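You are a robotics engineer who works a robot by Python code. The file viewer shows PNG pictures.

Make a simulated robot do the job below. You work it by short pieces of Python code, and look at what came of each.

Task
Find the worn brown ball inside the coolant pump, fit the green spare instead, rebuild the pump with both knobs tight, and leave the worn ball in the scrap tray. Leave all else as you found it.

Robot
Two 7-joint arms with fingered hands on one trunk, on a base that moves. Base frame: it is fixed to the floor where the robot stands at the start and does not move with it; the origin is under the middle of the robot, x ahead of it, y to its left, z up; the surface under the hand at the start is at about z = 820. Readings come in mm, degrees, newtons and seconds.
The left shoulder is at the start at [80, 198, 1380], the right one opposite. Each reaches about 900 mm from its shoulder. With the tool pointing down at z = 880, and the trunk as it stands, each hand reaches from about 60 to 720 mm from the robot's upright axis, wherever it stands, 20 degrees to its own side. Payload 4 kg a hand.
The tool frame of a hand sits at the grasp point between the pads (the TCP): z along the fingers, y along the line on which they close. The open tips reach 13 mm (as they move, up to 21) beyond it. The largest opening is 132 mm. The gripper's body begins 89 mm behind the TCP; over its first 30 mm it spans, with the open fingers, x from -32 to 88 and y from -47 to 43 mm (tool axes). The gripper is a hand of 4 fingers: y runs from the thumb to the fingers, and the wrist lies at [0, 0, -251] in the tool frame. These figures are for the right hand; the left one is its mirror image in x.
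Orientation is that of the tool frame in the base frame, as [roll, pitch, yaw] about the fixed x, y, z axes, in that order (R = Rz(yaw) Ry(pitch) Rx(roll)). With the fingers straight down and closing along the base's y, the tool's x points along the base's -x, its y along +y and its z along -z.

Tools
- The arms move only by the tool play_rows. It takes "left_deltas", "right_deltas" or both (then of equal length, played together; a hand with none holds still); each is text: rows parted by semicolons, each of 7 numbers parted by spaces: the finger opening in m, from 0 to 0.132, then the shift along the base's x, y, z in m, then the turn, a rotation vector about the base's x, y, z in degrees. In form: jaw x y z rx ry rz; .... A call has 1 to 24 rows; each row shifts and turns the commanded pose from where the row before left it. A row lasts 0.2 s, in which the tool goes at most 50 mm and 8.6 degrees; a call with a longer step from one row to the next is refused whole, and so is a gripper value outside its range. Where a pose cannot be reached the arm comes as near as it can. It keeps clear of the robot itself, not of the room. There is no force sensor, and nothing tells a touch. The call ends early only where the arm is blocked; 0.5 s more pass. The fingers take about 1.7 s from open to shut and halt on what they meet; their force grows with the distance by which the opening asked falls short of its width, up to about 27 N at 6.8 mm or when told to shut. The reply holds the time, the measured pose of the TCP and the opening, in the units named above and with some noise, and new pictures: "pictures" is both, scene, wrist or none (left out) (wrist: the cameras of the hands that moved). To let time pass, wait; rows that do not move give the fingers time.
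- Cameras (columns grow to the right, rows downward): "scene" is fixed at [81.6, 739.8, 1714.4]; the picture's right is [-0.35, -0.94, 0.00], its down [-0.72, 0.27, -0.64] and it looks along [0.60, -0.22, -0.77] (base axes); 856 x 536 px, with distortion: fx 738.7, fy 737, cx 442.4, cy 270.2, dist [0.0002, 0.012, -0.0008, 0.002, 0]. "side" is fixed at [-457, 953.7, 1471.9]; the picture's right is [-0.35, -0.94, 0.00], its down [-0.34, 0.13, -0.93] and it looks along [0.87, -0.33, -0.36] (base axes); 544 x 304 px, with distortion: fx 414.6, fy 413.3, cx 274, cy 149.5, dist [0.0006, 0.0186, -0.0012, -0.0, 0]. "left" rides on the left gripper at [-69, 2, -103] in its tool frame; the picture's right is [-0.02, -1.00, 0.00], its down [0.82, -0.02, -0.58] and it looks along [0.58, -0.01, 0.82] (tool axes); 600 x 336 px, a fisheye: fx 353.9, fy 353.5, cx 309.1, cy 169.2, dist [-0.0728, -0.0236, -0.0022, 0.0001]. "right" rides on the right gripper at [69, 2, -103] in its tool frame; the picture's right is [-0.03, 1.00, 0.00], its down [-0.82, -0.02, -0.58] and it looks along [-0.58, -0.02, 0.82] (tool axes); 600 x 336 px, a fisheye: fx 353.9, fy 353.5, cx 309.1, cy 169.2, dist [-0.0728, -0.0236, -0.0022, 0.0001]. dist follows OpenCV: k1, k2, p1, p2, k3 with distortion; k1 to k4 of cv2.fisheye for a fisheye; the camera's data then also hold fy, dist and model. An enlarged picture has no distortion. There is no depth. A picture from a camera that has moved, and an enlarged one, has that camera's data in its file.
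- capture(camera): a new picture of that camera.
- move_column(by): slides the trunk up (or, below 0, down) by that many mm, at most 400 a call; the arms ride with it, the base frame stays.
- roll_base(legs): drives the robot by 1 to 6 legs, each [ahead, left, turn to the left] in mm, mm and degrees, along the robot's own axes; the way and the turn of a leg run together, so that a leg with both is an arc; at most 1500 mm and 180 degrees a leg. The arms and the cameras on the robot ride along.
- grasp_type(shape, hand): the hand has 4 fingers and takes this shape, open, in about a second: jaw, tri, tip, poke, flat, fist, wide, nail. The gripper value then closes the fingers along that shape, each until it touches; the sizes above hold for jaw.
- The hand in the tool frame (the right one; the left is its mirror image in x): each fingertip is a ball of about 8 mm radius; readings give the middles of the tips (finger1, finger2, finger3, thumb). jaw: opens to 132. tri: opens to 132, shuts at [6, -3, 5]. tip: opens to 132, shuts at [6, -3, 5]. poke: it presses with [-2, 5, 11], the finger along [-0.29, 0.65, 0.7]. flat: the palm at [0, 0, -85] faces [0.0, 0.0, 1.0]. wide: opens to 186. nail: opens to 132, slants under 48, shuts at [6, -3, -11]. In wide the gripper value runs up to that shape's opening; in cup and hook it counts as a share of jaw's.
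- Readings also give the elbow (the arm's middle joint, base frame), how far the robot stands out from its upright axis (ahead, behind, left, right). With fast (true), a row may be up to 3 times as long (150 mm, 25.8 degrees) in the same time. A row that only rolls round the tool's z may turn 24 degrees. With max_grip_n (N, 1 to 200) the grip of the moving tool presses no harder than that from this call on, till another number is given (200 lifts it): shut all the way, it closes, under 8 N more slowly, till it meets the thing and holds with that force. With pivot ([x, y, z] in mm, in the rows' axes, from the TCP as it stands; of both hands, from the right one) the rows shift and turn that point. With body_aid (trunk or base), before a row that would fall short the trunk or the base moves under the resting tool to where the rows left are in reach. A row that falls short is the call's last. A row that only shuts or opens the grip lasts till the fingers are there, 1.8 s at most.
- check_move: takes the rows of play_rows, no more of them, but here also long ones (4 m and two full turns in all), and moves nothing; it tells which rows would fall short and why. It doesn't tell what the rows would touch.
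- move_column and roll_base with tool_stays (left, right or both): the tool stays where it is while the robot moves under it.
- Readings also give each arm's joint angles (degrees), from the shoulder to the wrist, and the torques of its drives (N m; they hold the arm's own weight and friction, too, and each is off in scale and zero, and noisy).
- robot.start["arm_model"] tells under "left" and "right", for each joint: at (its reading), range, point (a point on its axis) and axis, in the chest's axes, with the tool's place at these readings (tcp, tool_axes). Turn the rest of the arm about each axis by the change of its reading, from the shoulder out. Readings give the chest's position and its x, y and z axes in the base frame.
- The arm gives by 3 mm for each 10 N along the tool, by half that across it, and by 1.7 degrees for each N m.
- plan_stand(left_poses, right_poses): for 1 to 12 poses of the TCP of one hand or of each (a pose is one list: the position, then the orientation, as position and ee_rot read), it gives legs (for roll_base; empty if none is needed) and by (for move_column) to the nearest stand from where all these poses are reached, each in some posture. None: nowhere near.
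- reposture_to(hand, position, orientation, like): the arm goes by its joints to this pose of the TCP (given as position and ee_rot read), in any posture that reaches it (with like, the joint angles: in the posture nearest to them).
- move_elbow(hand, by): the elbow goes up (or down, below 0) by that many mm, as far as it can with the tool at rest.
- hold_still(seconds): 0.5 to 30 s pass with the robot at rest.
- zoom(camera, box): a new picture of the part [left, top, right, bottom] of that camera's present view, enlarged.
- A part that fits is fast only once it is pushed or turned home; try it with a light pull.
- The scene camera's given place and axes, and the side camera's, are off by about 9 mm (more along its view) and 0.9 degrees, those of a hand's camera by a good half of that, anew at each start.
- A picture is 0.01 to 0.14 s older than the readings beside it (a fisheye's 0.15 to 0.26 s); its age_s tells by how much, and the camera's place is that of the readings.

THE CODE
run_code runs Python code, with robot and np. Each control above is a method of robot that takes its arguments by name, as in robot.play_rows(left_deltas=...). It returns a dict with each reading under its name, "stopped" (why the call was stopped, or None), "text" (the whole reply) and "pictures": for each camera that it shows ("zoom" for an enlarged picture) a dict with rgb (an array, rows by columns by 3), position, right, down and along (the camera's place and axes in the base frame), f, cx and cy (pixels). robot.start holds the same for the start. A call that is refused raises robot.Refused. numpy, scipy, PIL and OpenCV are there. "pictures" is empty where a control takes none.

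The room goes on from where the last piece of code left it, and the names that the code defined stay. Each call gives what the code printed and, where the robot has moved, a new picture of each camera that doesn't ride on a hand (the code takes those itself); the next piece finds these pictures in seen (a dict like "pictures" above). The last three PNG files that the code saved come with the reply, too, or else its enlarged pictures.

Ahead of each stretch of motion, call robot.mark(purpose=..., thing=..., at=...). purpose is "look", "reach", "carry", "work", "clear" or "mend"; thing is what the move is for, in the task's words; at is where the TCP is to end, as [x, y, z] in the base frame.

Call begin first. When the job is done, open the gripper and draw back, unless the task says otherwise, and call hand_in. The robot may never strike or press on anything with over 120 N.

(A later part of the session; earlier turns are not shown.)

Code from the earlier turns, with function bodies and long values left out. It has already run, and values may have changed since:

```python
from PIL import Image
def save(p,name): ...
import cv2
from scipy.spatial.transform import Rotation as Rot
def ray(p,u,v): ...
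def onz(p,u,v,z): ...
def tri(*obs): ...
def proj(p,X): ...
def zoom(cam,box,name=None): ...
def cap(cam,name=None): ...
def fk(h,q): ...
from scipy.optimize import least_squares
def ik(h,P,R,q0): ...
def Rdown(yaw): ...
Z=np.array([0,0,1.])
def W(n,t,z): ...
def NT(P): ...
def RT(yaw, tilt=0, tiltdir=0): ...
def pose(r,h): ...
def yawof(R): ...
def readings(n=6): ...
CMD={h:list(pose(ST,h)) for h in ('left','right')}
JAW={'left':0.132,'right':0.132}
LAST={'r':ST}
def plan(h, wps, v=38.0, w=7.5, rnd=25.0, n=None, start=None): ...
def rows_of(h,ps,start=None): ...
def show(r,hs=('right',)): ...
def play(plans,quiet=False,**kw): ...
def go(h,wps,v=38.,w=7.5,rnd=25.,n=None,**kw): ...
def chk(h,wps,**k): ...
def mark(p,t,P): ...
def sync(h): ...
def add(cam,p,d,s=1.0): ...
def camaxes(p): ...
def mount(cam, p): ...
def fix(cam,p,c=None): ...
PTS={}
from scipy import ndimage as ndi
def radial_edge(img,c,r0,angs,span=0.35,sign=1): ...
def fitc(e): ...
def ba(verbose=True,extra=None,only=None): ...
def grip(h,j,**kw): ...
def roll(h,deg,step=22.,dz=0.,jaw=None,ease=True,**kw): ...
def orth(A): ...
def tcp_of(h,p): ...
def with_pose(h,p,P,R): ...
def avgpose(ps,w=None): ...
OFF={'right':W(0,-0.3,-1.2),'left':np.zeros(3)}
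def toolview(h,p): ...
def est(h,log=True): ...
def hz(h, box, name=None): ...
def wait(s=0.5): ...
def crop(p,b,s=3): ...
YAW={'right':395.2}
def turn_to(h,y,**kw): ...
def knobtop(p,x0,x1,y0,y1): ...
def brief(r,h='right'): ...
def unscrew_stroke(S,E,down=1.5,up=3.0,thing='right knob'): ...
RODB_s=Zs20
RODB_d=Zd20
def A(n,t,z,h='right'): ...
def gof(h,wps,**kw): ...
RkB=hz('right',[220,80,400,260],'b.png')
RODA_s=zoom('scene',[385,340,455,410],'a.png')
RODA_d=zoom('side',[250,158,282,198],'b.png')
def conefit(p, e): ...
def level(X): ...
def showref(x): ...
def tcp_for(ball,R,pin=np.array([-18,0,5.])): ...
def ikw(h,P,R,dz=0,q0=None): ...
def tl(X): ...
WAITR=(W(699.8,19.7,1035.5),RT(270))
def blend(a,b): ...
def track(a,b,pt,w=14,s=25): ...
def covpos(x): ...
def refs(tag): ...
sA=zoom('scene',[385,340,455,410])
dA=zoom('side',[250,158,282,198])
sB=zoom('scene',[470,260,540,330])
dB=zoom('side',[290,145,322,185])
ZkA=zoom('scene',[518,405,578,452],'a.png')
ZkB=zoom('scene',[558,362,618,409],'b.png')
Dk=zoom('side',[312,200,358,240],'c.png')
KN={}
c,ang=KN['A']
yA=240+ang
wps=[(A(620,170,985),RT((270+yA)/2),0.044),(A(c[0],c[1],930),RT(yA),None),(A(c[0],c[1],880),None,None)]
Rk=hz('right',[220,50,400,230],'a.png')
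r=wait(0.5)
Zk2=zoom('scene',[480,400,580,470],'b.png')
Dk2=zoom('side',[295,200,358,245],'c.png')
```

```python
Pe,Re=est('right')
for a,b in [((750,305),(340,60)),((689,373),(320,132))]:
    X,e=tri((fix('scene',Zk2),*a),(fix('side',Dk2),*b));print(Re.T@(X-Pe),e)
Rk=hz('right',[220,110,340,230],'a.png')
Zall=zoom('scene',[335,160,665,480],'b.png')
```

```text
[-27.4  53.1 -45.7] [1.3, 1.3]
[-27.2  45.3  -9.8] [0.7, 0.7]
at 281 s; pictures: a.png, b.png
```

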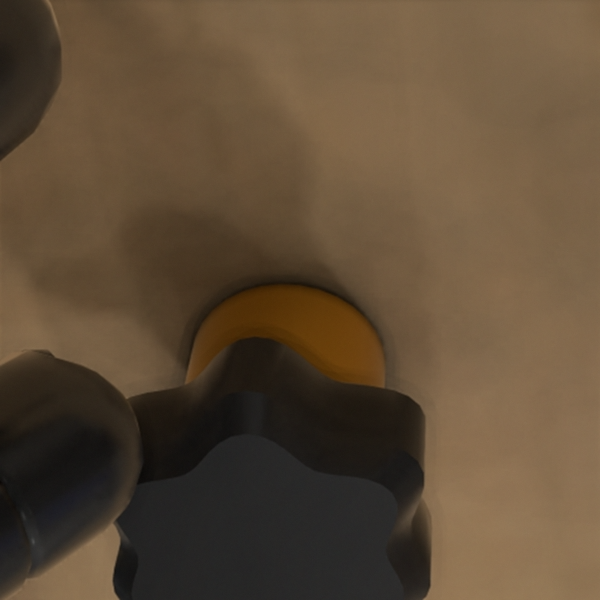

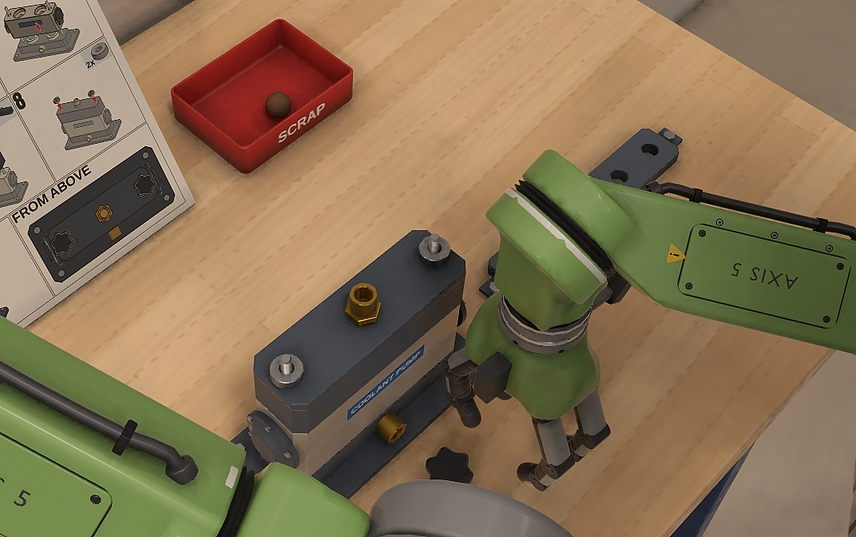

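```python
Rk=hz('right',[225,145,330,250],'a.png')
def lobefit(p,cam,z,c0,a0,show=None):
    # fit the knob's top-face outline r=r0+a*cos6 to picture edges; returns centre (table axes) and lobe angle
    q=fix(cam,p);g=ndi.gaussian_filter(p['rgb'].astype(float).mean(2),1.2)
    G=np.hypot(ndi.sobel(g,0),ndi.sobel(g,1));G=np.minimum(G,np.percentile(G,90));G=ndi.gaussian_filter(G,1.5)
    th=np.radians(np.arange(0,360,3.))
    def pts(x):
        r=(14.3+1.6*np.cos(6*(th-np.radians(x[2]))))*x[3]
        return proj(q,np.array([W(x[0]+a*np.cos(t),x[1]+a*np.sin(t),z) for a,t in zip(r,th)]))
    def cost(x):
        u=pts(x);return -ndi.map_coordinates(G,[u[:,1],u[:,0]],order=1).mean()
    from scipy.optimize import minimize
    best=min((minimize(cost,[c0[0]+d[0],c0[1]+d[1],a0+d[2],1],method='Nelder-Mead',options={'initial_simplex':np.array([c0[0]+d[0],c0[1]+d[1],a0+d[2],1])+np.vstack([np.zeros(4),np.diag([.4,.4,2,.02])]),'xatol':.01,'fatol':.001}) for d in [(0,0,0),(.6,0,2),(-.6,0,-2),(0,.6,-2),(0,-.6,2)]),key=lambda s:s.fun)
    if show:
        im=np.clip((p['rgb']/255.)**.6*255,0,255).astype(np.uint8).copy()
        for u,v in pts(best.x): cv2.circle(im,(int(round(u)),int(round(v))),1,(255,0,0),-1)
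        Image.fromarray(im).save(show)
    return best.x
print(lobefit(Rk,'right',854.5,(613,260.5),25,'a.png'))
print(NT(tri((fix('scene',Zk2),296,290),(fix('side',Dk2),160,169))[0]))
```

```text
[615.  262.9  14.7   1. ]
[618.6 276.9 854.9]
at 281 s; pictures: a.png
```

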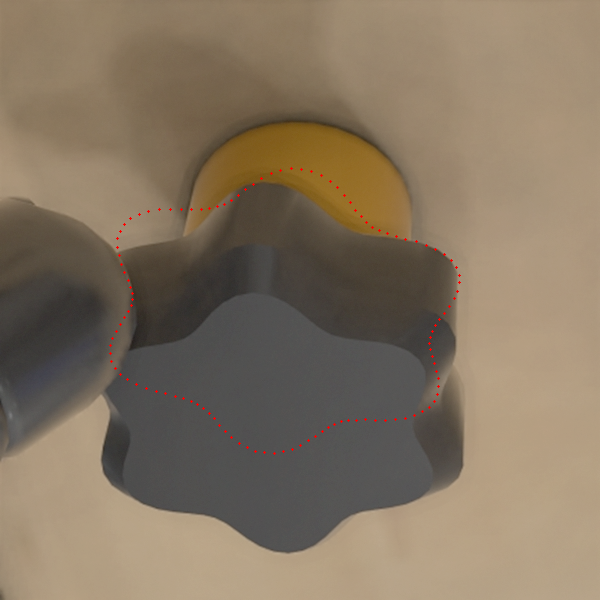

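```python
kx=lobefit(Rk,'right',854.5,(618.4,276.5),25,'a.png');print(kx)
c=np.array([kx[0],kx[1],854.5]);yA=180+kx[2]%60
print(yA)
wps=[(A(612,262,890),RT((YAW['right']+yA)/2-5),0.042),(A(c[0],c[1],878),RT(yA),None)]
chk('right',wps)
```

```text
[618.1 275.9  26.2   1. ]
206.2422948254036
every row is in reach
right fingertips at the last pose, as now bent (base frame): [[422.0, 504.0, 873.0], [446.0, 531.0, 872.0], [492.0, 492.0, 872.0], [469.0, 464.0, 873.0]]
at 281 s; pictures: scene, side, a.png
```

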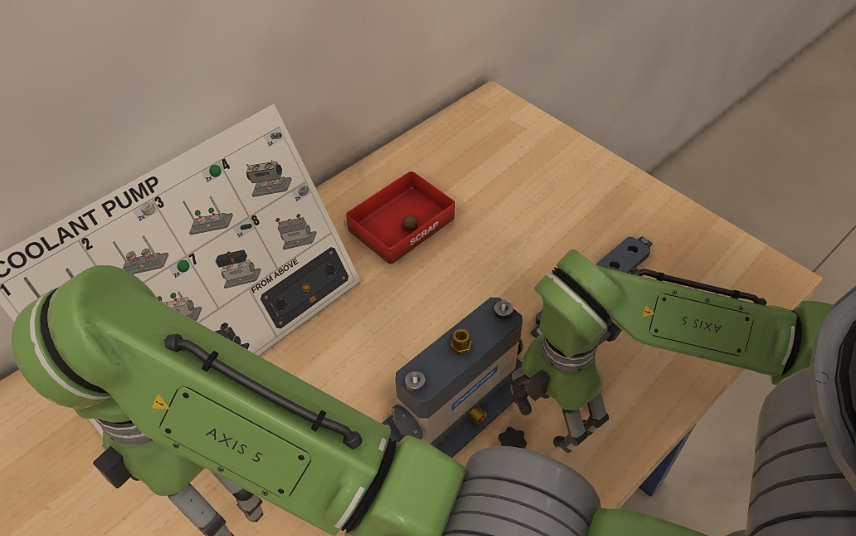

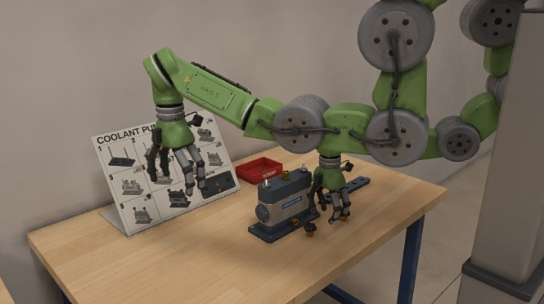

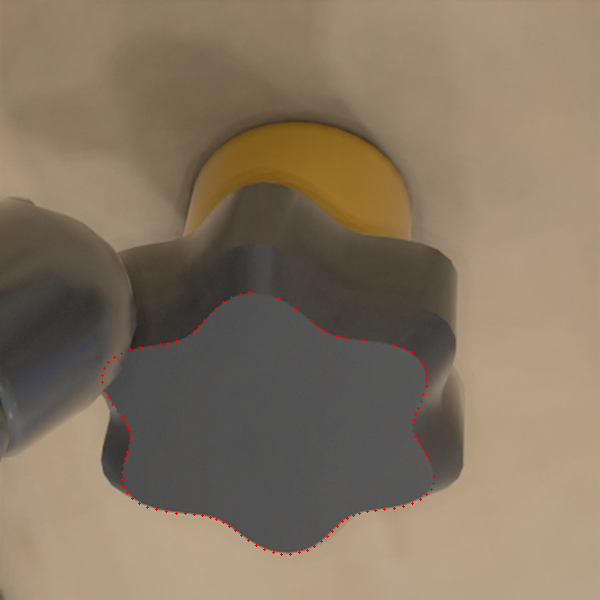

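```python
mark('reach','left knob',W(c[0],c[1],853))
wps=[(A(604,262,884),RT(222),0.042),(A(c[0],c[1],876),RT(yA),None)]
r=go('right',wps,v=30,rnd=10,quiet=True);brief(r);YAW['right']=yA
r=wait(0.5)
Rk=hz('right',[245,70,365,190]);kx=lobefit(Rk,'right',854.5,c,yA,'a.png');Pe,Re=est('right');print(kx,NT(Pe),NT(Pe-CMD['right'][0]))
Dk2=zoom('side',[280,185,345,245],'c.png')
```

```text
t 283.8 [617.3 276.6 876.2] cmd [616.7 275.6 871. ] yaw 206.3 tips y [29.7, 29.5, -28.5, -29.9] tq [-0.51, 7.13, 12.8, 8.42, 0.03, 0.12, 0.21] chest z 1412.1 
[617.3 276.4 206.3   1. ] [617.6 276.2 876.2] [0.9 0.7 5.2]
at 284 s; pictures: scene, side, a.png, c.png
```

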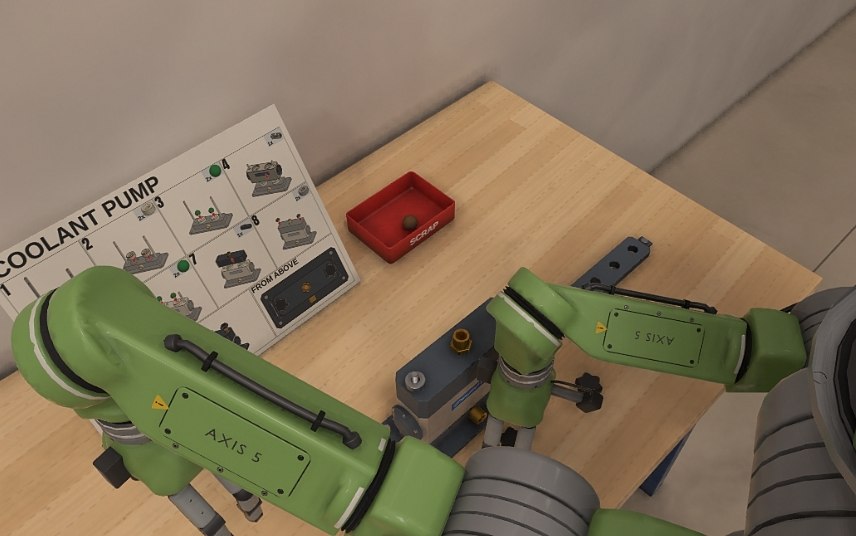

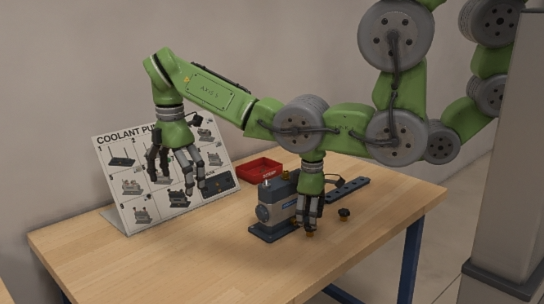

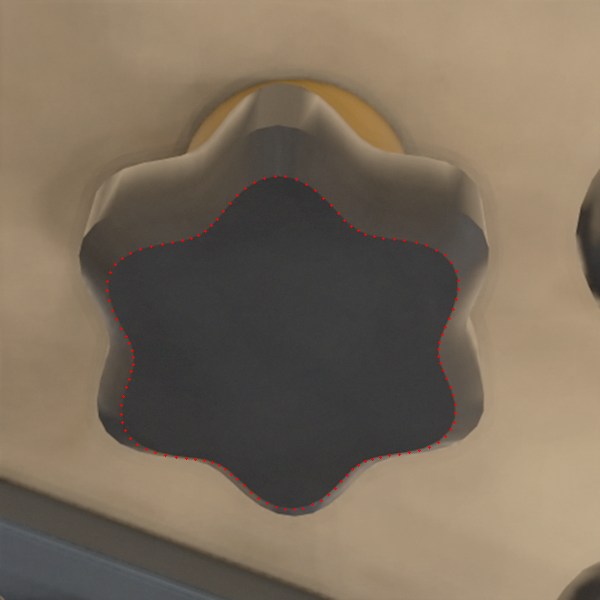

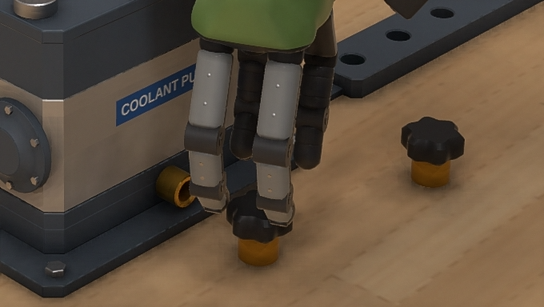

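```python
r=go('right',[(CMD['right'][0]+W(-0.3,0.2,-24.5),None,0.040)],v=12,quiet=True);brief(r)
a=hz('right',[220,80,400,260])
r=grip('right',0.0,max_grip_n=7,quiet=True);brief(r)
mark('carry','left knob',W(713.4,356.2,1012))
r=go('right',[(CMD['right'][0]+W(-3,0,18),None,None)],v=8,quiet=True);brief(r)
b=hz('right',[220,80,400,260])
Image.fromarray(np.hstack([a['rgb'],b['rgb']])).save('a.png')
Dk2=zoom('side',[295,205,330,240],'c.png')
```

```text
t 285.5 [616.7 276.5 851. ] cmd [616.4 275.8 846.5] yaw 206.5 tips y [27.7, 28.0, -27.6, -27.9] tq [-1.24, 6.77, 12.34, 8.98, 0.12, -0.04, 0.26] chest z 1412.0 
  t 287.2 [616.4 276.5 851.3] cmd [616.4 275.8 846.5] yaw 206.5 tips y [10.5, 20.9, -22.0, -15.9] tq [-0.7, 7.11, 12.38, 8.65, -0.05, 0.08, 0.21] chest z 1412.1 
  t 288.7 [615.3 277.  870.1] cmd [613.4 275.8 864.5] yaw 206.5 tips y [9.1, 16.7, -20.5, -13.9] tq [-0.51, 6.87, 12.69, 9.3, 0.04, 0.1, 0.21] chest z 1412.0
at 289 s; pictures: scene, side, a.png, c.png
```

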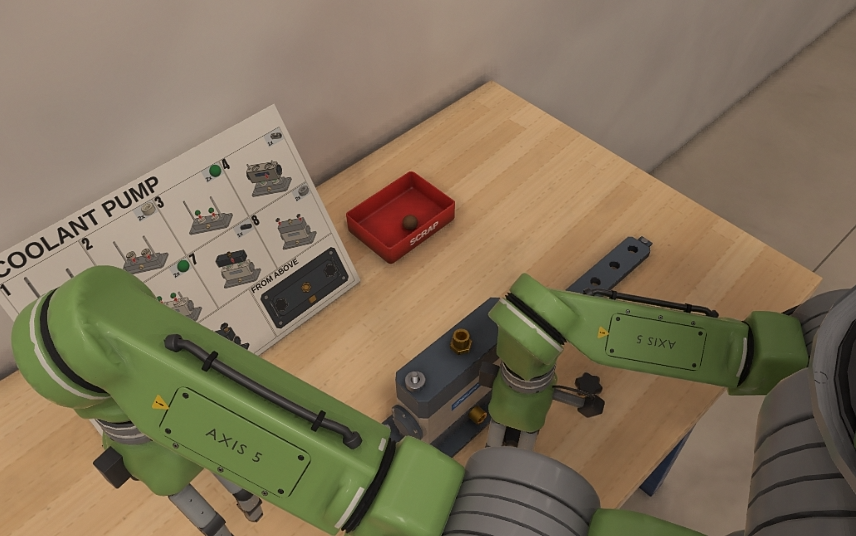

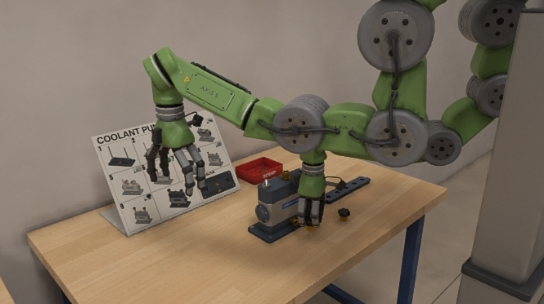

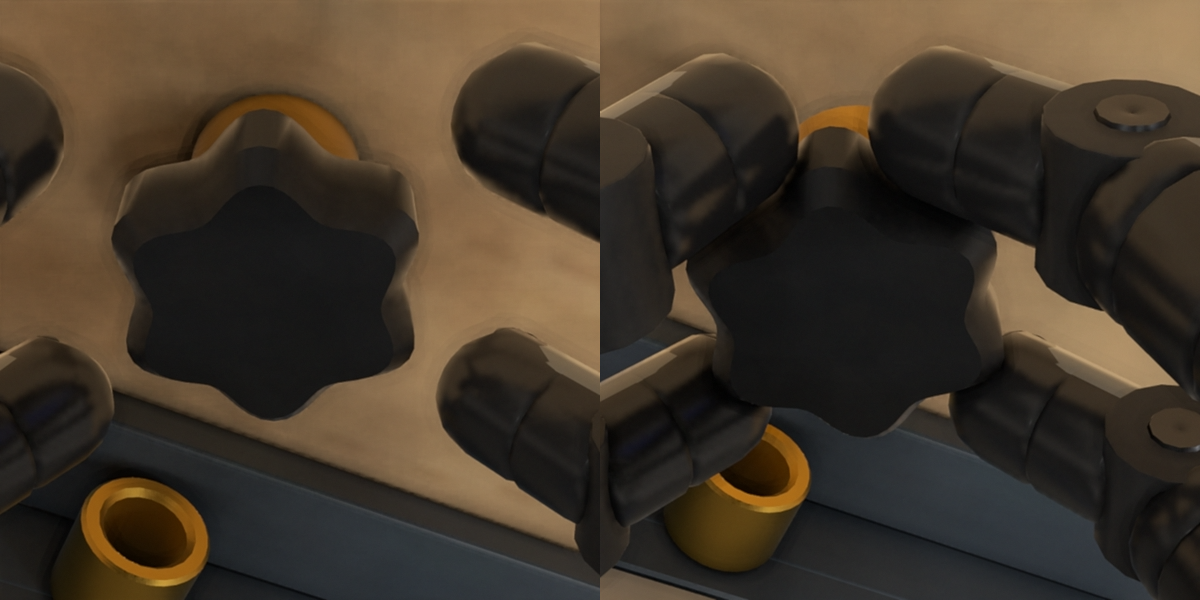

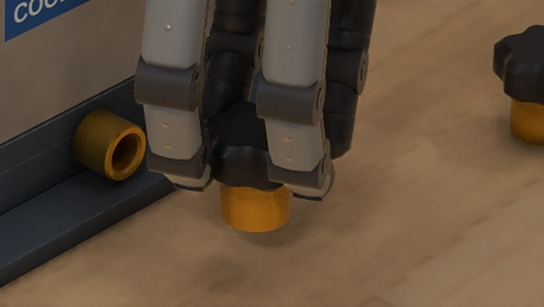

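```python
OFF['right']=W(0.8,0.3,5.0)
RA=NT(PTS['rodA']);RB=NT(PTS['rodB'])
Rs=RT(425);kin=np.array([-2.5,-2.2,0])
Pov=W(RA[0],RA[1],1032)-Rs@kin
wps=[(A(606,276,940),RT(250),None),(A(620,290,1036),RT(315),None),(Pov+Z*6-OFF['right'],RT(410),None),(Pov-OFF['right'],Rs,None)]
chk('right',wps,v=30,w=8,rnd=30)
r=go('right',wps,v=30,w=8,rnd=30,quiet=True);YAW['right']=425
brief(wait(0.5))
Rk=hz('right',[220,50,400,260],'a.png')
sK=zoom('scene',[385,325,455,395],'b.png');dK=zoom('side',[250,152,282,192],'c.png')
```

```text
every row is in reach
right fingertips at the last pose, as now bent (base frame): [[519.0, 594.0, 1033.0], [501.0, 561.0, 1034.0], [474.0, 586.0, 1033.0], [503.0, 610.0, 1034.0]]
  t 296.1 [ 717.3  357.1 1032.1] cmd [ 715.7  357.2 1027. ] yaw 64.9 tips y [9.0, 16.7, -20.5, -14.4] tq [-0.7, 12.5, 15.43, 9.01, 0.09, 0.05, 0.25] chest z 1414.9
at 296 s; pictures: scene, side, a.png, b.png, c.png
```

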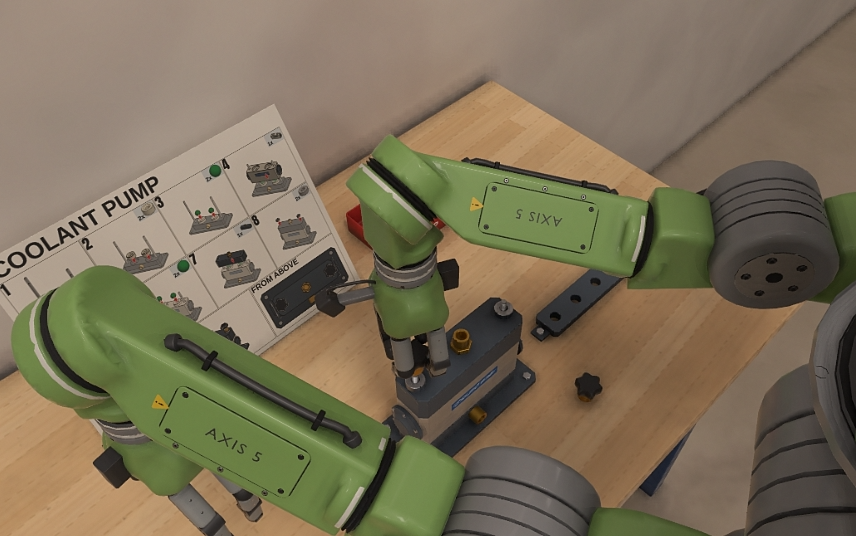

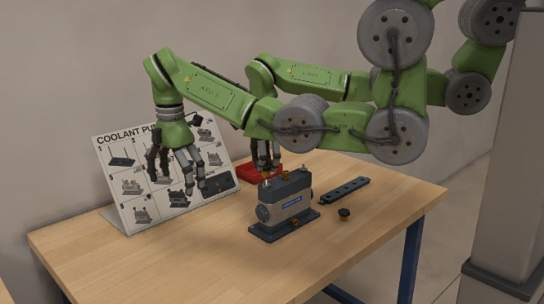

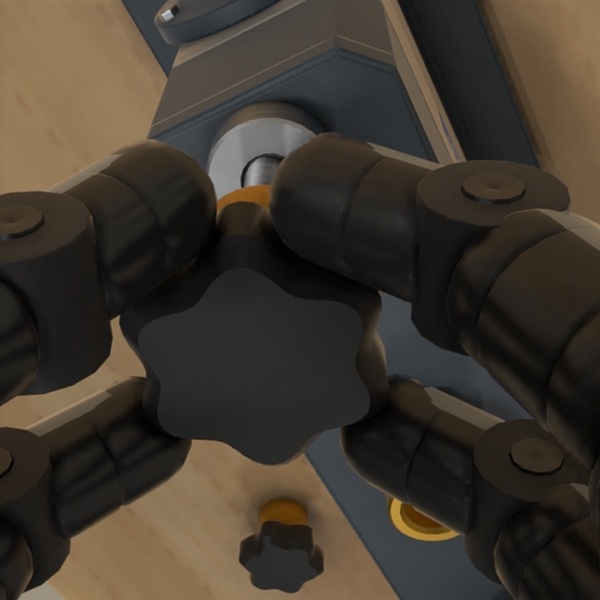

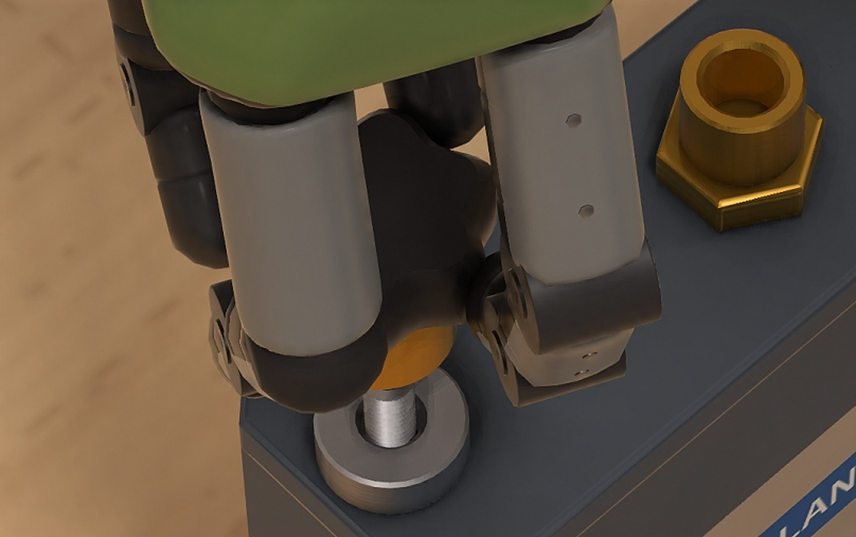

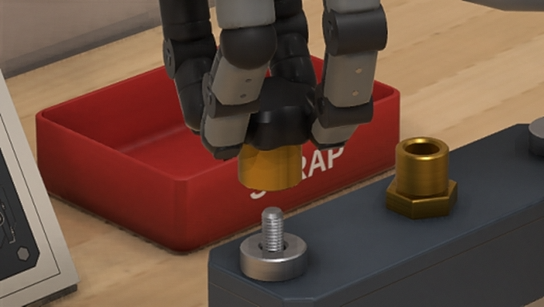

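```python
def orange_edge(p,box,side='bottom'):
    im=p['rgb'].astype(float);hsv=cv2.cvtColor(p['rgb'],cv2.COLOR_RGB2HSV).astype(float)
    m=(hsv[...,1]>175)&(hsv[...,0]>=11)&(hsv[...,0]<=24)&(hsv[...,2]>45)
    m=ndi.binary_opening(m);sub=m[box[1]:box[3],box[0]:box[2]];lab,n=ndi.label(sub)
    if n==0: return np.zeros((0,2)),m
    sub=lab==(1+np.argmax(ndi.sum(sub,lab,range(1,n+1))));out=[]
    for x in range(sub.shape[1]):
        ys=np.where(sub[:,x])[0]
        if len(ys)>2: out.append((box[0]+x,box[1]+(ys.max()+.5 if side=='bottom' else ys.min()-.5)))
    return np.array(out),m
def circfit(obs,X0,r=11.,free_r=False):
    th=np.radians(np.arange(0,360,1.));ring=np.stack([np.cos(th),np.sin(th),0*th],1)
    def f(x):
        out=[]
        for p,e,s in obs:
            u=proj(p,x[:3]+ring*(x[3] if free_r else r));d=np.linalg.norm(e[:,None]-u[None],axis=2);i=d.argmin(1)
            t=u[(i+1)%360]-u[i-1];t/=np.linalg.norm(t,axis=1)[:,None];w=e-u[i]
            out.append((w[:,0]*t[:,1]-w[:,1]*t[:,0])/s/np.sqrt(len(e))*3)
        if free_r: out.append([(x[3]-r)/.3])
        return np.concatenate(out)
    s=least_squares(f,np.r_[X0,r] if free_r else X0,loss='soft_l1',diff_step=1e-6);return s.x,s.cost,np.sqrt(np.diag(np.linalg.inv(s.jac.T@s.jac)))
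es,_=orange_edge(sK,(372,320,453,400));ed,_=orange_edge(dK,(236,145,304,195));eh,_=orange_edge(Rk,(218,175,270,215),'top')
ims=[]
for p,e in ((sK,es),(dK,ed),(Rk,eh)):
    im=p['rgb'].copy()
    for u,v in e: im[int(v),int(u)]=(0,255,0)
    c_=e.mean(0).astype(int);ims.append(cv2.resize(im[c_[1]-50:c_[1]+50,c_[0]-60:c_[0]+60],None,fx=3,fy=3))
Image.fromarray(np.hstack(ims)).save('a.png')
X,cst,sd=circfit([(fix('scene',sK),es,1.),(fix('side',dK),ed,.7)],W(713.4,356.2,1002));print('sleeve',NT(X),cst,sd)
X2,cst,sd=circfit([(fix('scene',sK),es,1.),(fix('side',dK),ed,.7),(fix('right',Rk),eh,3)],X);print('sleeve',NT(X2),cst,sd)
print('rod',NT(tri((fix('scene',RODA_s),388,258),(fix('side',RODA_d),272,164))[0]))
Rk2=hz('right',[240,105,360,225]);kx=lobefit(Rk2,'right',X[2]+32,(713.4,356.2),65+6,'b.png');print('top',kx,np.round(kx[3],3))
print('washer by hand cam',NT(onz(fix('right',Rk),266,171,976)))
```

```text
sleeve [ 714.5  356.4 1002.7] 2.012845632384339 [0.1 0.2 0.1]
sleeve [ 714.4  356.2 1002.7] 3.577155471935815 [0.1 0.1 0.1]
rod [713.2 356.6 990.8]
top [714.6 355.4  70.3   1. ] 1.016
washer by hand cam [714.4 357.4 976. ]
at 296 s; pictures: a.png, b.png
```

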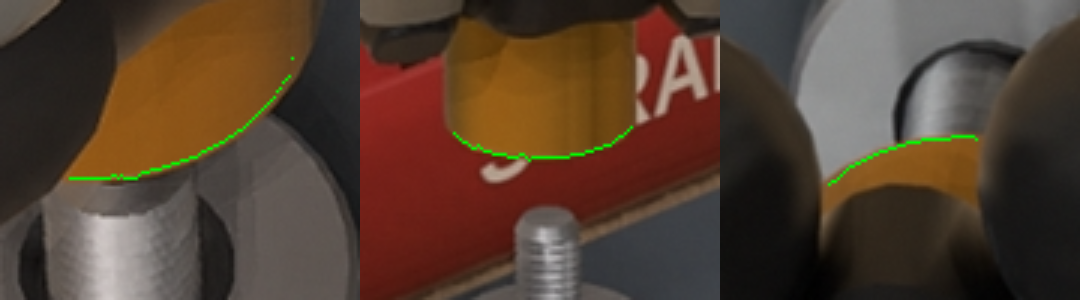

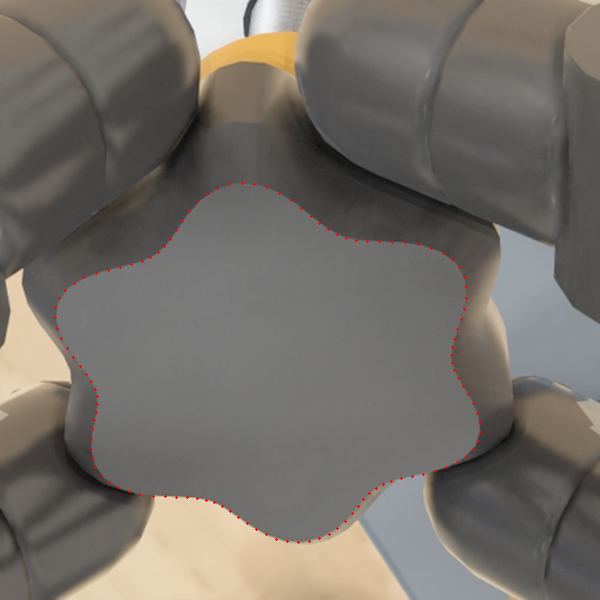

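```python
p0=CMD['right'][0]+W(-1.3,0.3,0)
r=go('right',[(p0-Z*6,None,None),(p0-Z*17,None,None)],v=4.5,rnd=2,quiet=True);brief(r)
dK1=zoom('side',[250,152,282,192])
ok=r['right_joint torques'][2]>14.0
if ok:
    r=go('right',[(p0-Z*23,None,None)],v=3,quiet=True);brief(r)
dK2=zoom('side',[250,152,282,192]);Image.fromarray(np.hstack([dK1['rgb'],dK2['rgb']])).save('c.png')
Rk=hz('right',[220,80,400,260],'a.png');sK=zoom('scene',[385,340,455,410],'b.png')
```

```text
t 297.5 [ 716.1  358.  1016.3] cmd [ 714.4  357.5 1010. ] yaw 64.9 tips y [9.0, 16.7, -20.5, -14.4] tq [-0.7, 12.9, 15.23, 8.86, 0.21, -0.03, 0.27] chest z 1414.9 
  t 298.8 [ 715.8  358.  1011. ] cmd [ 714.4  357.5 1004. ] yaw 64.9 tips y [7.9, 16.7, -20.5, -14.4] tq [-1.06, 12.86, 15.99, 9.63, 0.17, -0.19, 0.21] chest z 1414.9
at 299 s; pictures: scene, side, c.png, a.png, b.png
```

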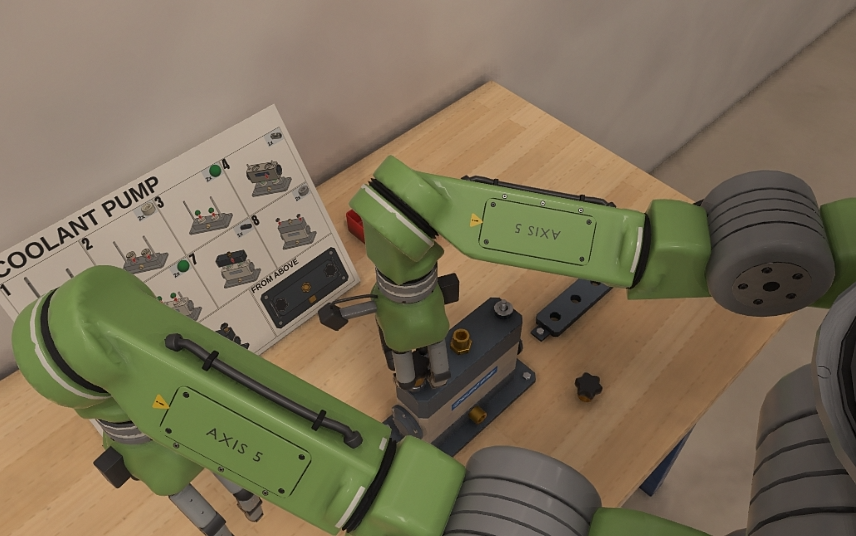

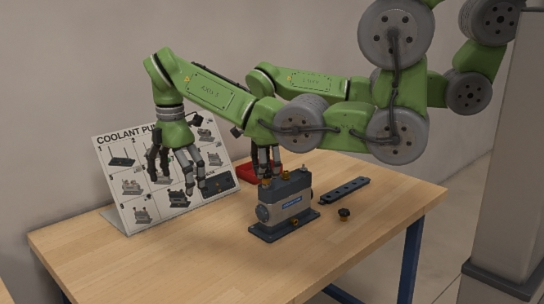

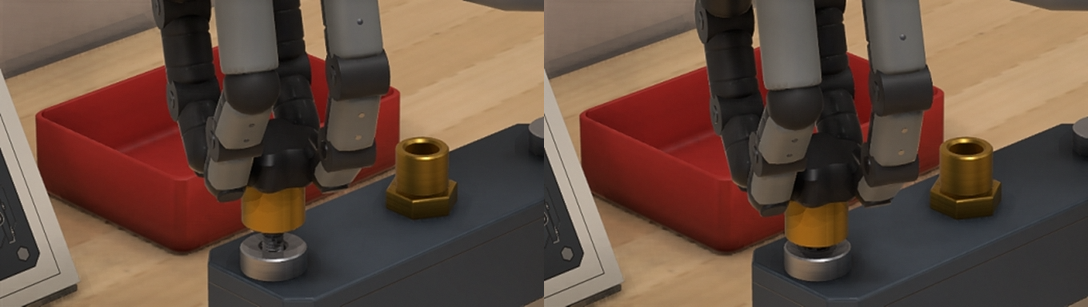

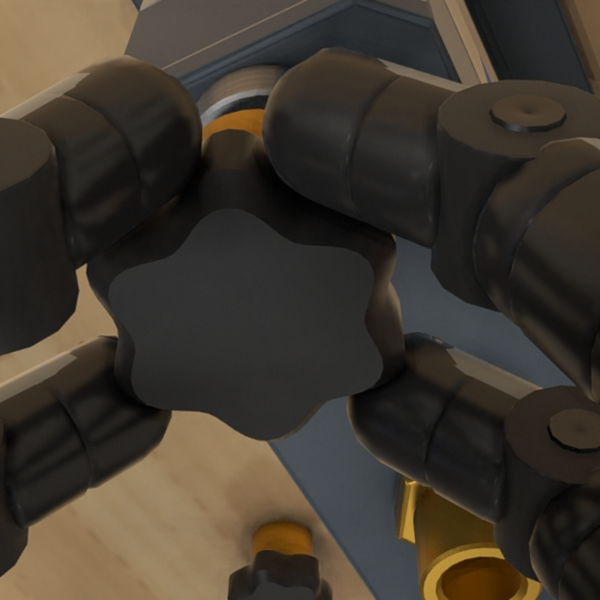

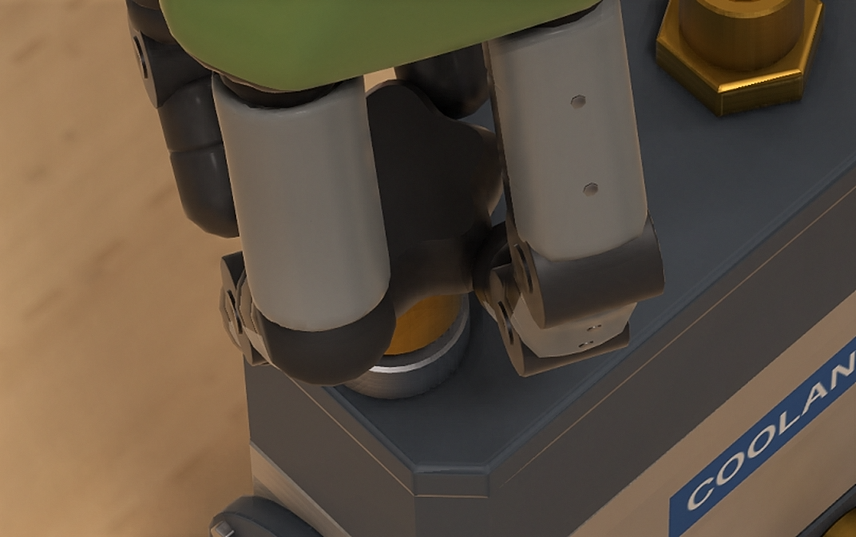

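```python
def roll_about(h,deg,off,dz=0.,step=8.3,recentre=0.,**kw):
    # turn about the vertical through TCP+off (base axes); recentre: share of the offset taken out on the way
    P,R=CMD[h];C=P+off;n=int(np.ceil(abs(deg)/step))+1;wt=np.ones(n);wt[0]=wt[-1]=.5;s=np.cumsum(wt)/wt.sum();ps=[]
    for x in s:
        Q=Rot.from_rotvec(Z*np.radians(deg*x)).as_matrix();ps.append((C-Q@off*(1-recentre*x)+Z*dz*x,Q@R,JAW[h]))
    r=play({h:ps},**kw);YAW[h]+=deg;return r
mark('work','left knob',W(RA[0],RA[1],1008))
off=W(-2.4,-1.2,0)
r=roll_about('right',-110,off,dz=-2.0,quiet=True);brief(r)
Rk=hz('right',[220,80,400,260],'a.png');sK=zoom('scene',[385,340,455,410],'b.png');dK2=zoom('side',[250,152,282,192],'c.png')
```

```text
t 302.3 [ 714.4  352.1 1009.4] cmd [ 712.3  353.6 1002. ] yaw 315.1 tips y [7.9, 16.7, -20.5, -12.8] tq [-2.51, 9.82, 12.97, 7.26, 0.64, 0.56, 0.35] chest z 1415.1
at 302 s; pictures: scene, side, a.png, b.png, c.png
```

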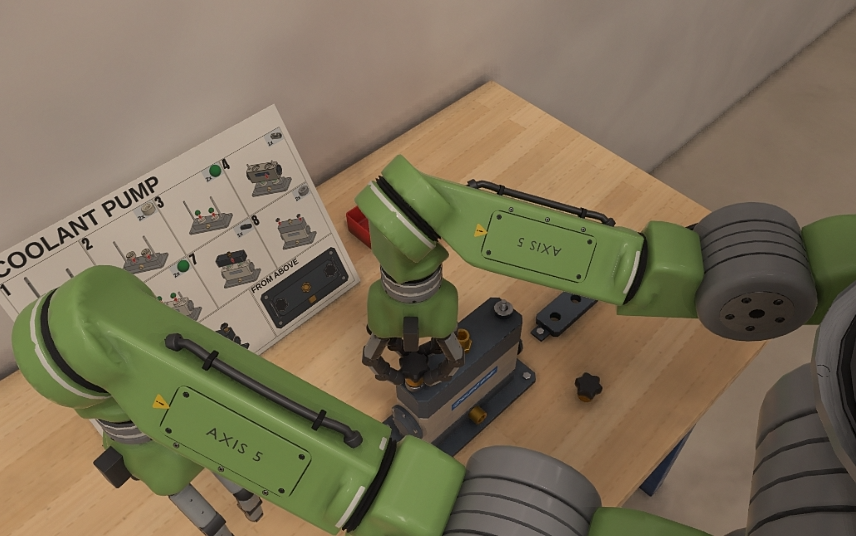

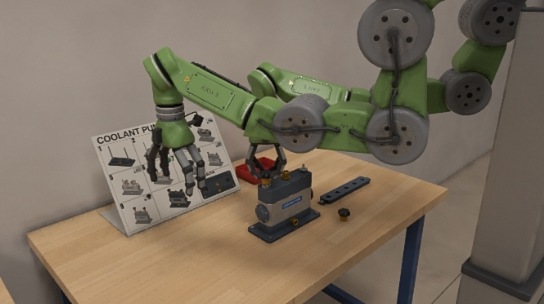

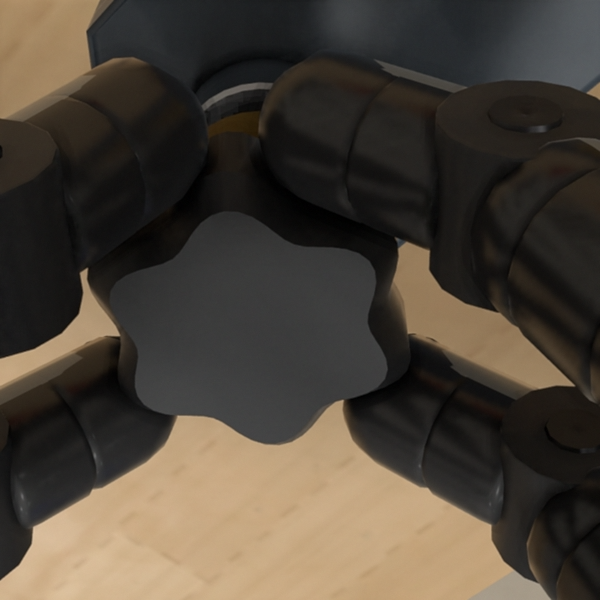

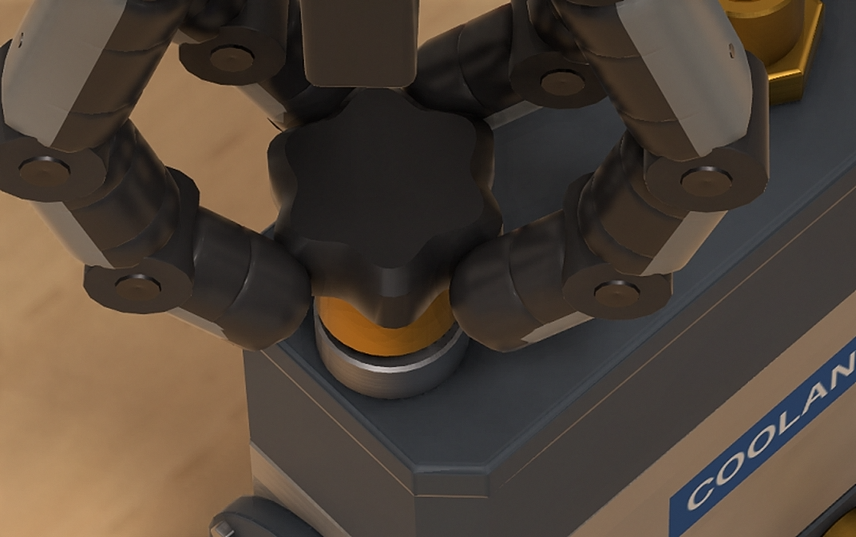

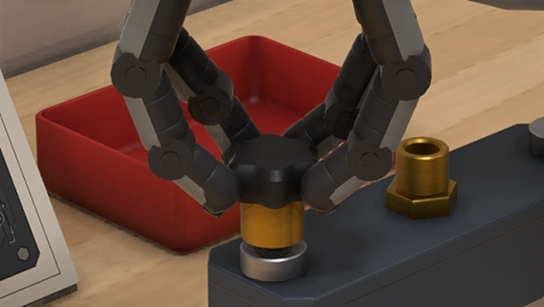

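```python
off2=Rot.from_rotvec(Z*np.radians(-110)).as_matrix()@off
try: r=roll_about('right',-210,off2,dz=-0.2,step=19,quiet=True)
except robot.Refused as e:
    print('refused');r=roll_about('right',-210,off2,dz=-0.2,quiet=True)
brief(r);print(r['right_joint angles'])
Rk=hz('right',[220,80,400,260],'a.png');sK=zoom('scene',[385,340,455,410],'b.png');dK2=zoom('side',[250,152,282,192],'c.png')
```

```text
t 305.3 [ 715.   358.6 1009.8] cmd [ 713.1  358.8 1001.8] yaw 104.8 tips y [7.9, 15.8, -20.5, -12.8] tq [-1.29, 11.01, 11.9, 7.76, 0.31, 0.19, 0.33] chest z 1416.8 
[-38.9, 24.2, 21.3, 68.3, 118.6, 149.8, 142.8]
at 305 s; pictures: scene, side, a.png, b.png, c.png
```

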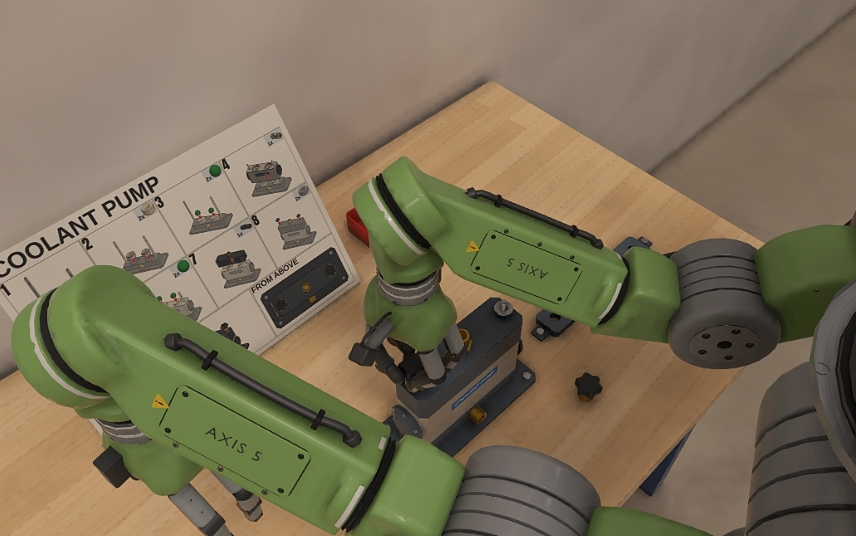

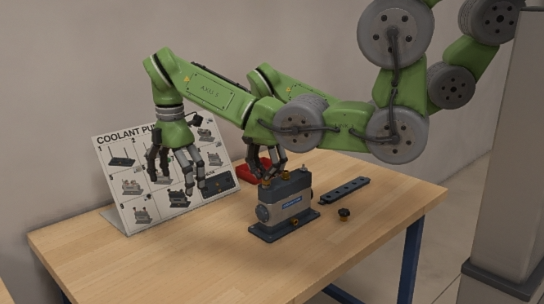

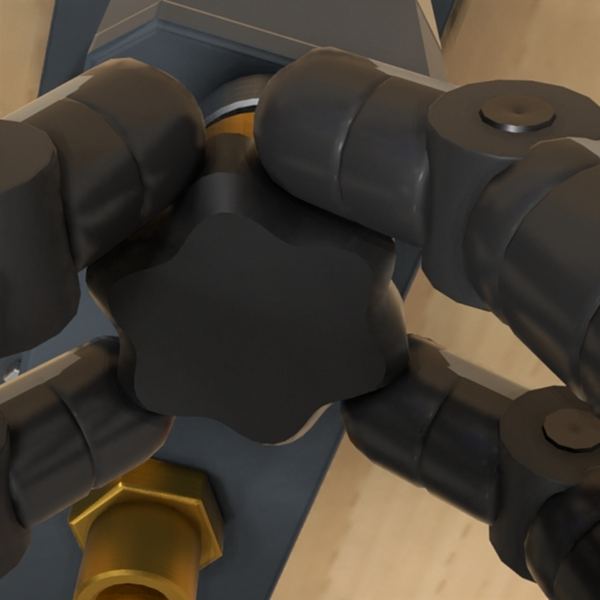

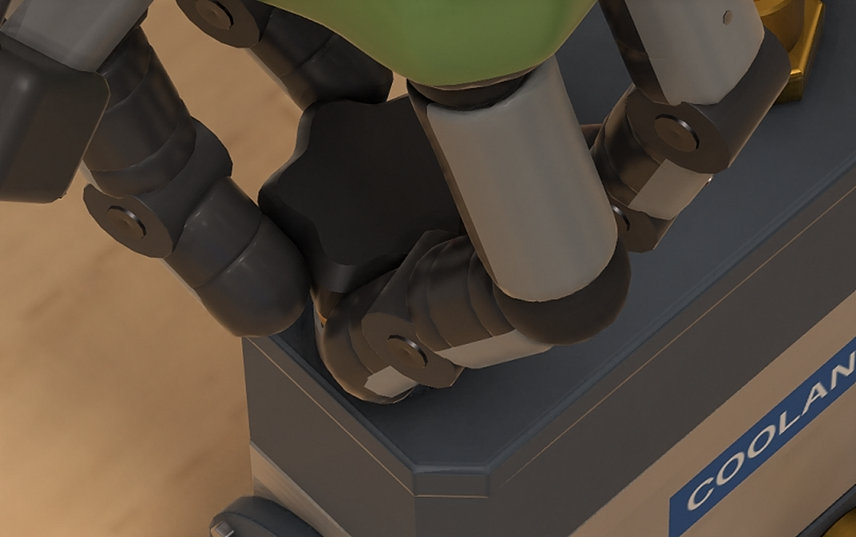

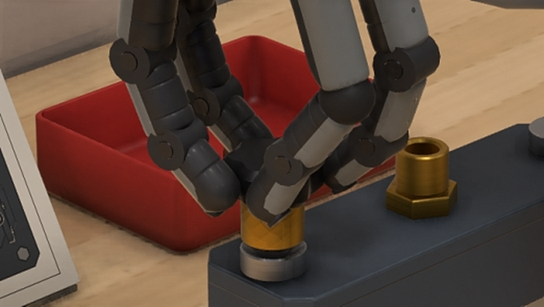

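```python
def rewind(S,Pto,thing):
    mark('reach',thing,Pto+OFF['right'])
    grip('right',0.040,quiet=True)
    P,R=CMD['right'];deg=S-YAW['right'];n=int(np.ceil(abs(deg)/23))+1;wt=np.ones(n);wt[0]=wt[-1]=.5;s=np.cumsum(wt)/wt.sum()
    r=play({'right':[(P+(Pto-P)*x,Rot.from_rotvec(Z*np.radians(deg*x)).as_matrix()@R,0.040) for x in s]},quiet=True);YAW['right']=S;brief(r);return r
def screw_stroke(S,E,Pto,thing,dz=-1.1,f=9,step=21):
    rewind(S,Pto,thing)
    brief(grip('right',0.0,max_grip_n=f,quiet=True))
    mark('work',thing,CMD['right'][0]+OFF['right'])
    r=turn_to('right',E,step=step,dz=dz,quiet=True);brief(r);return r
def knob_angle(cxy,z,a0,name=None):
    p=hz('right',[240,95,360,215]);return lobefit(p,'right',z,cxy,a0,name)
CA_=W(712.2,356.2,0)
r=screw_stroke(411,100,CA_+Z*1003.0,'left knob')
k=knob_angle(RA,1010,105,'a.png');print(k)
dK2=zoom('side',[250,152,282,192],'c.png')
```

```text
t 310.4 [ 713.3  357.4 1009.7] cmd [ 712.2  356.2 1003. ] yaw 51.4 tips y [28.3, 28.2, -29.1, -28.0] tq [-0.95, 11.57, 15.13, 8.57, 0.02, 0.13, 0.23] chest z 1432.4 
  t 312.2 [ 712.4  357.2 1010.5] cmd [ 712.2  356.2 1003. ] yaw 51.0 tips y [15.5, 17.2, -14.5, -13.3] tq [-2.29, 10.78, 14.36, 8.6, 0.44, 0.29, 0.23] chest z 1432.5 
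  t 315.7 [ 712.   355.9 1009.5] cmd [ 712.2  356.2 1001.9] yaw 100.1 tips y [13.8, 15.2, -13.6, -13.3] tq [-1.61, 12.4, 12.29, 7.38, 0.57, 0.21, 0.21] chest z 1433.0 
[713.9 356.7  96.    1.2]
at 316 s; pictures: scene, side, a.png, c.png
```

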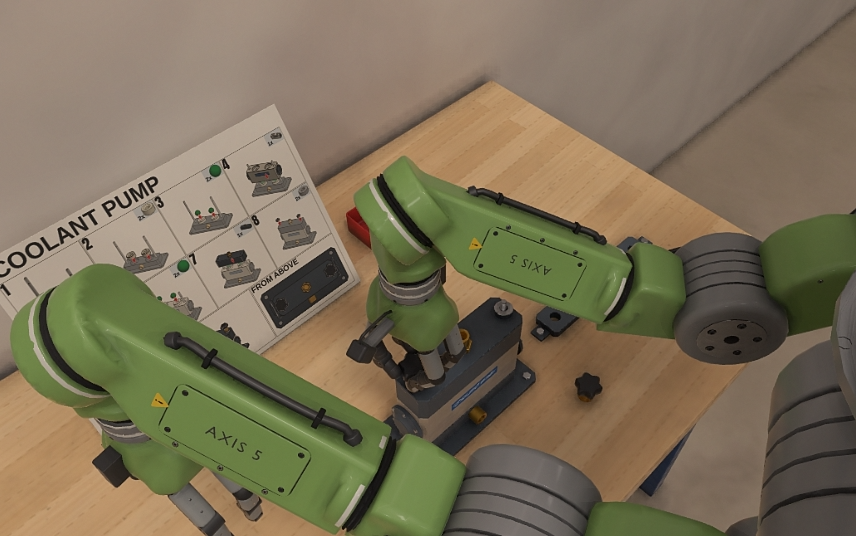

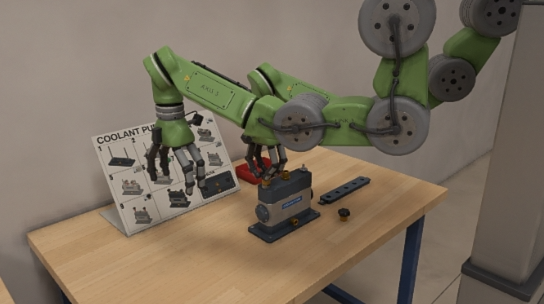

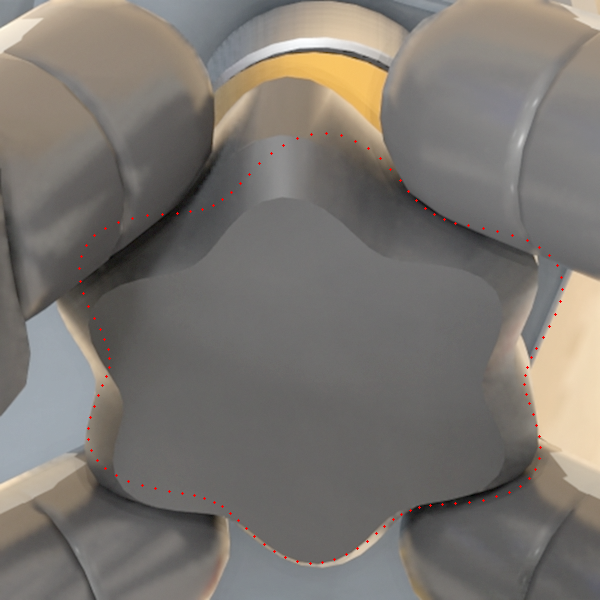

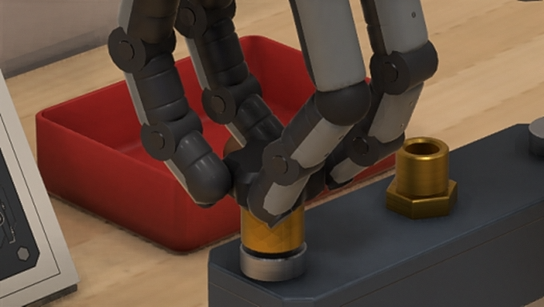

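```python
CA_=W(712.7,356.0,0)
r=screw_stroke(403,100,CA_+Z*1001.8,'left knob',dz=-0.9)
Rk=hz('right',[220,80,400,260],'a.png')
dK2=zoom('side',[250,152,282,192],'c.png')
```

```text
t 320.6 [ 712.2  357.3 1009.6] cmd [ 712.7  356.  1001.8] yaw 43.4 tips y [27.7, 28.8, -29.1, -27.7] tq [-0.68, 12.51, 14.53, 9.02, 0.07, 0.07, 0.29] chest z 1432.2 
  t 322.1 [ 712.9  357.  1009.9] cmd [ 712.7  356.  1001.8] yaw 43.1 tips y [17.6, 19.1, -14.8, -17.2] tq [-0.59, 12.25, 14.92, 8.95, 0.15, 0.0, 0.21] chest z 1432.2 
  t 325.8 [ 712.6  355.9 1006.8] cmd [ 712.7  356.  1000.9] yaw 99.9 tips y [14.0, 14.6, -14.8, -14.5] tq [-2.91, 12.48, 12.68, 8.55, 0.78, 0.85, 0.28] chest z 1432.8
at 326 s; pictures: scene, side, a.png, c.png
```

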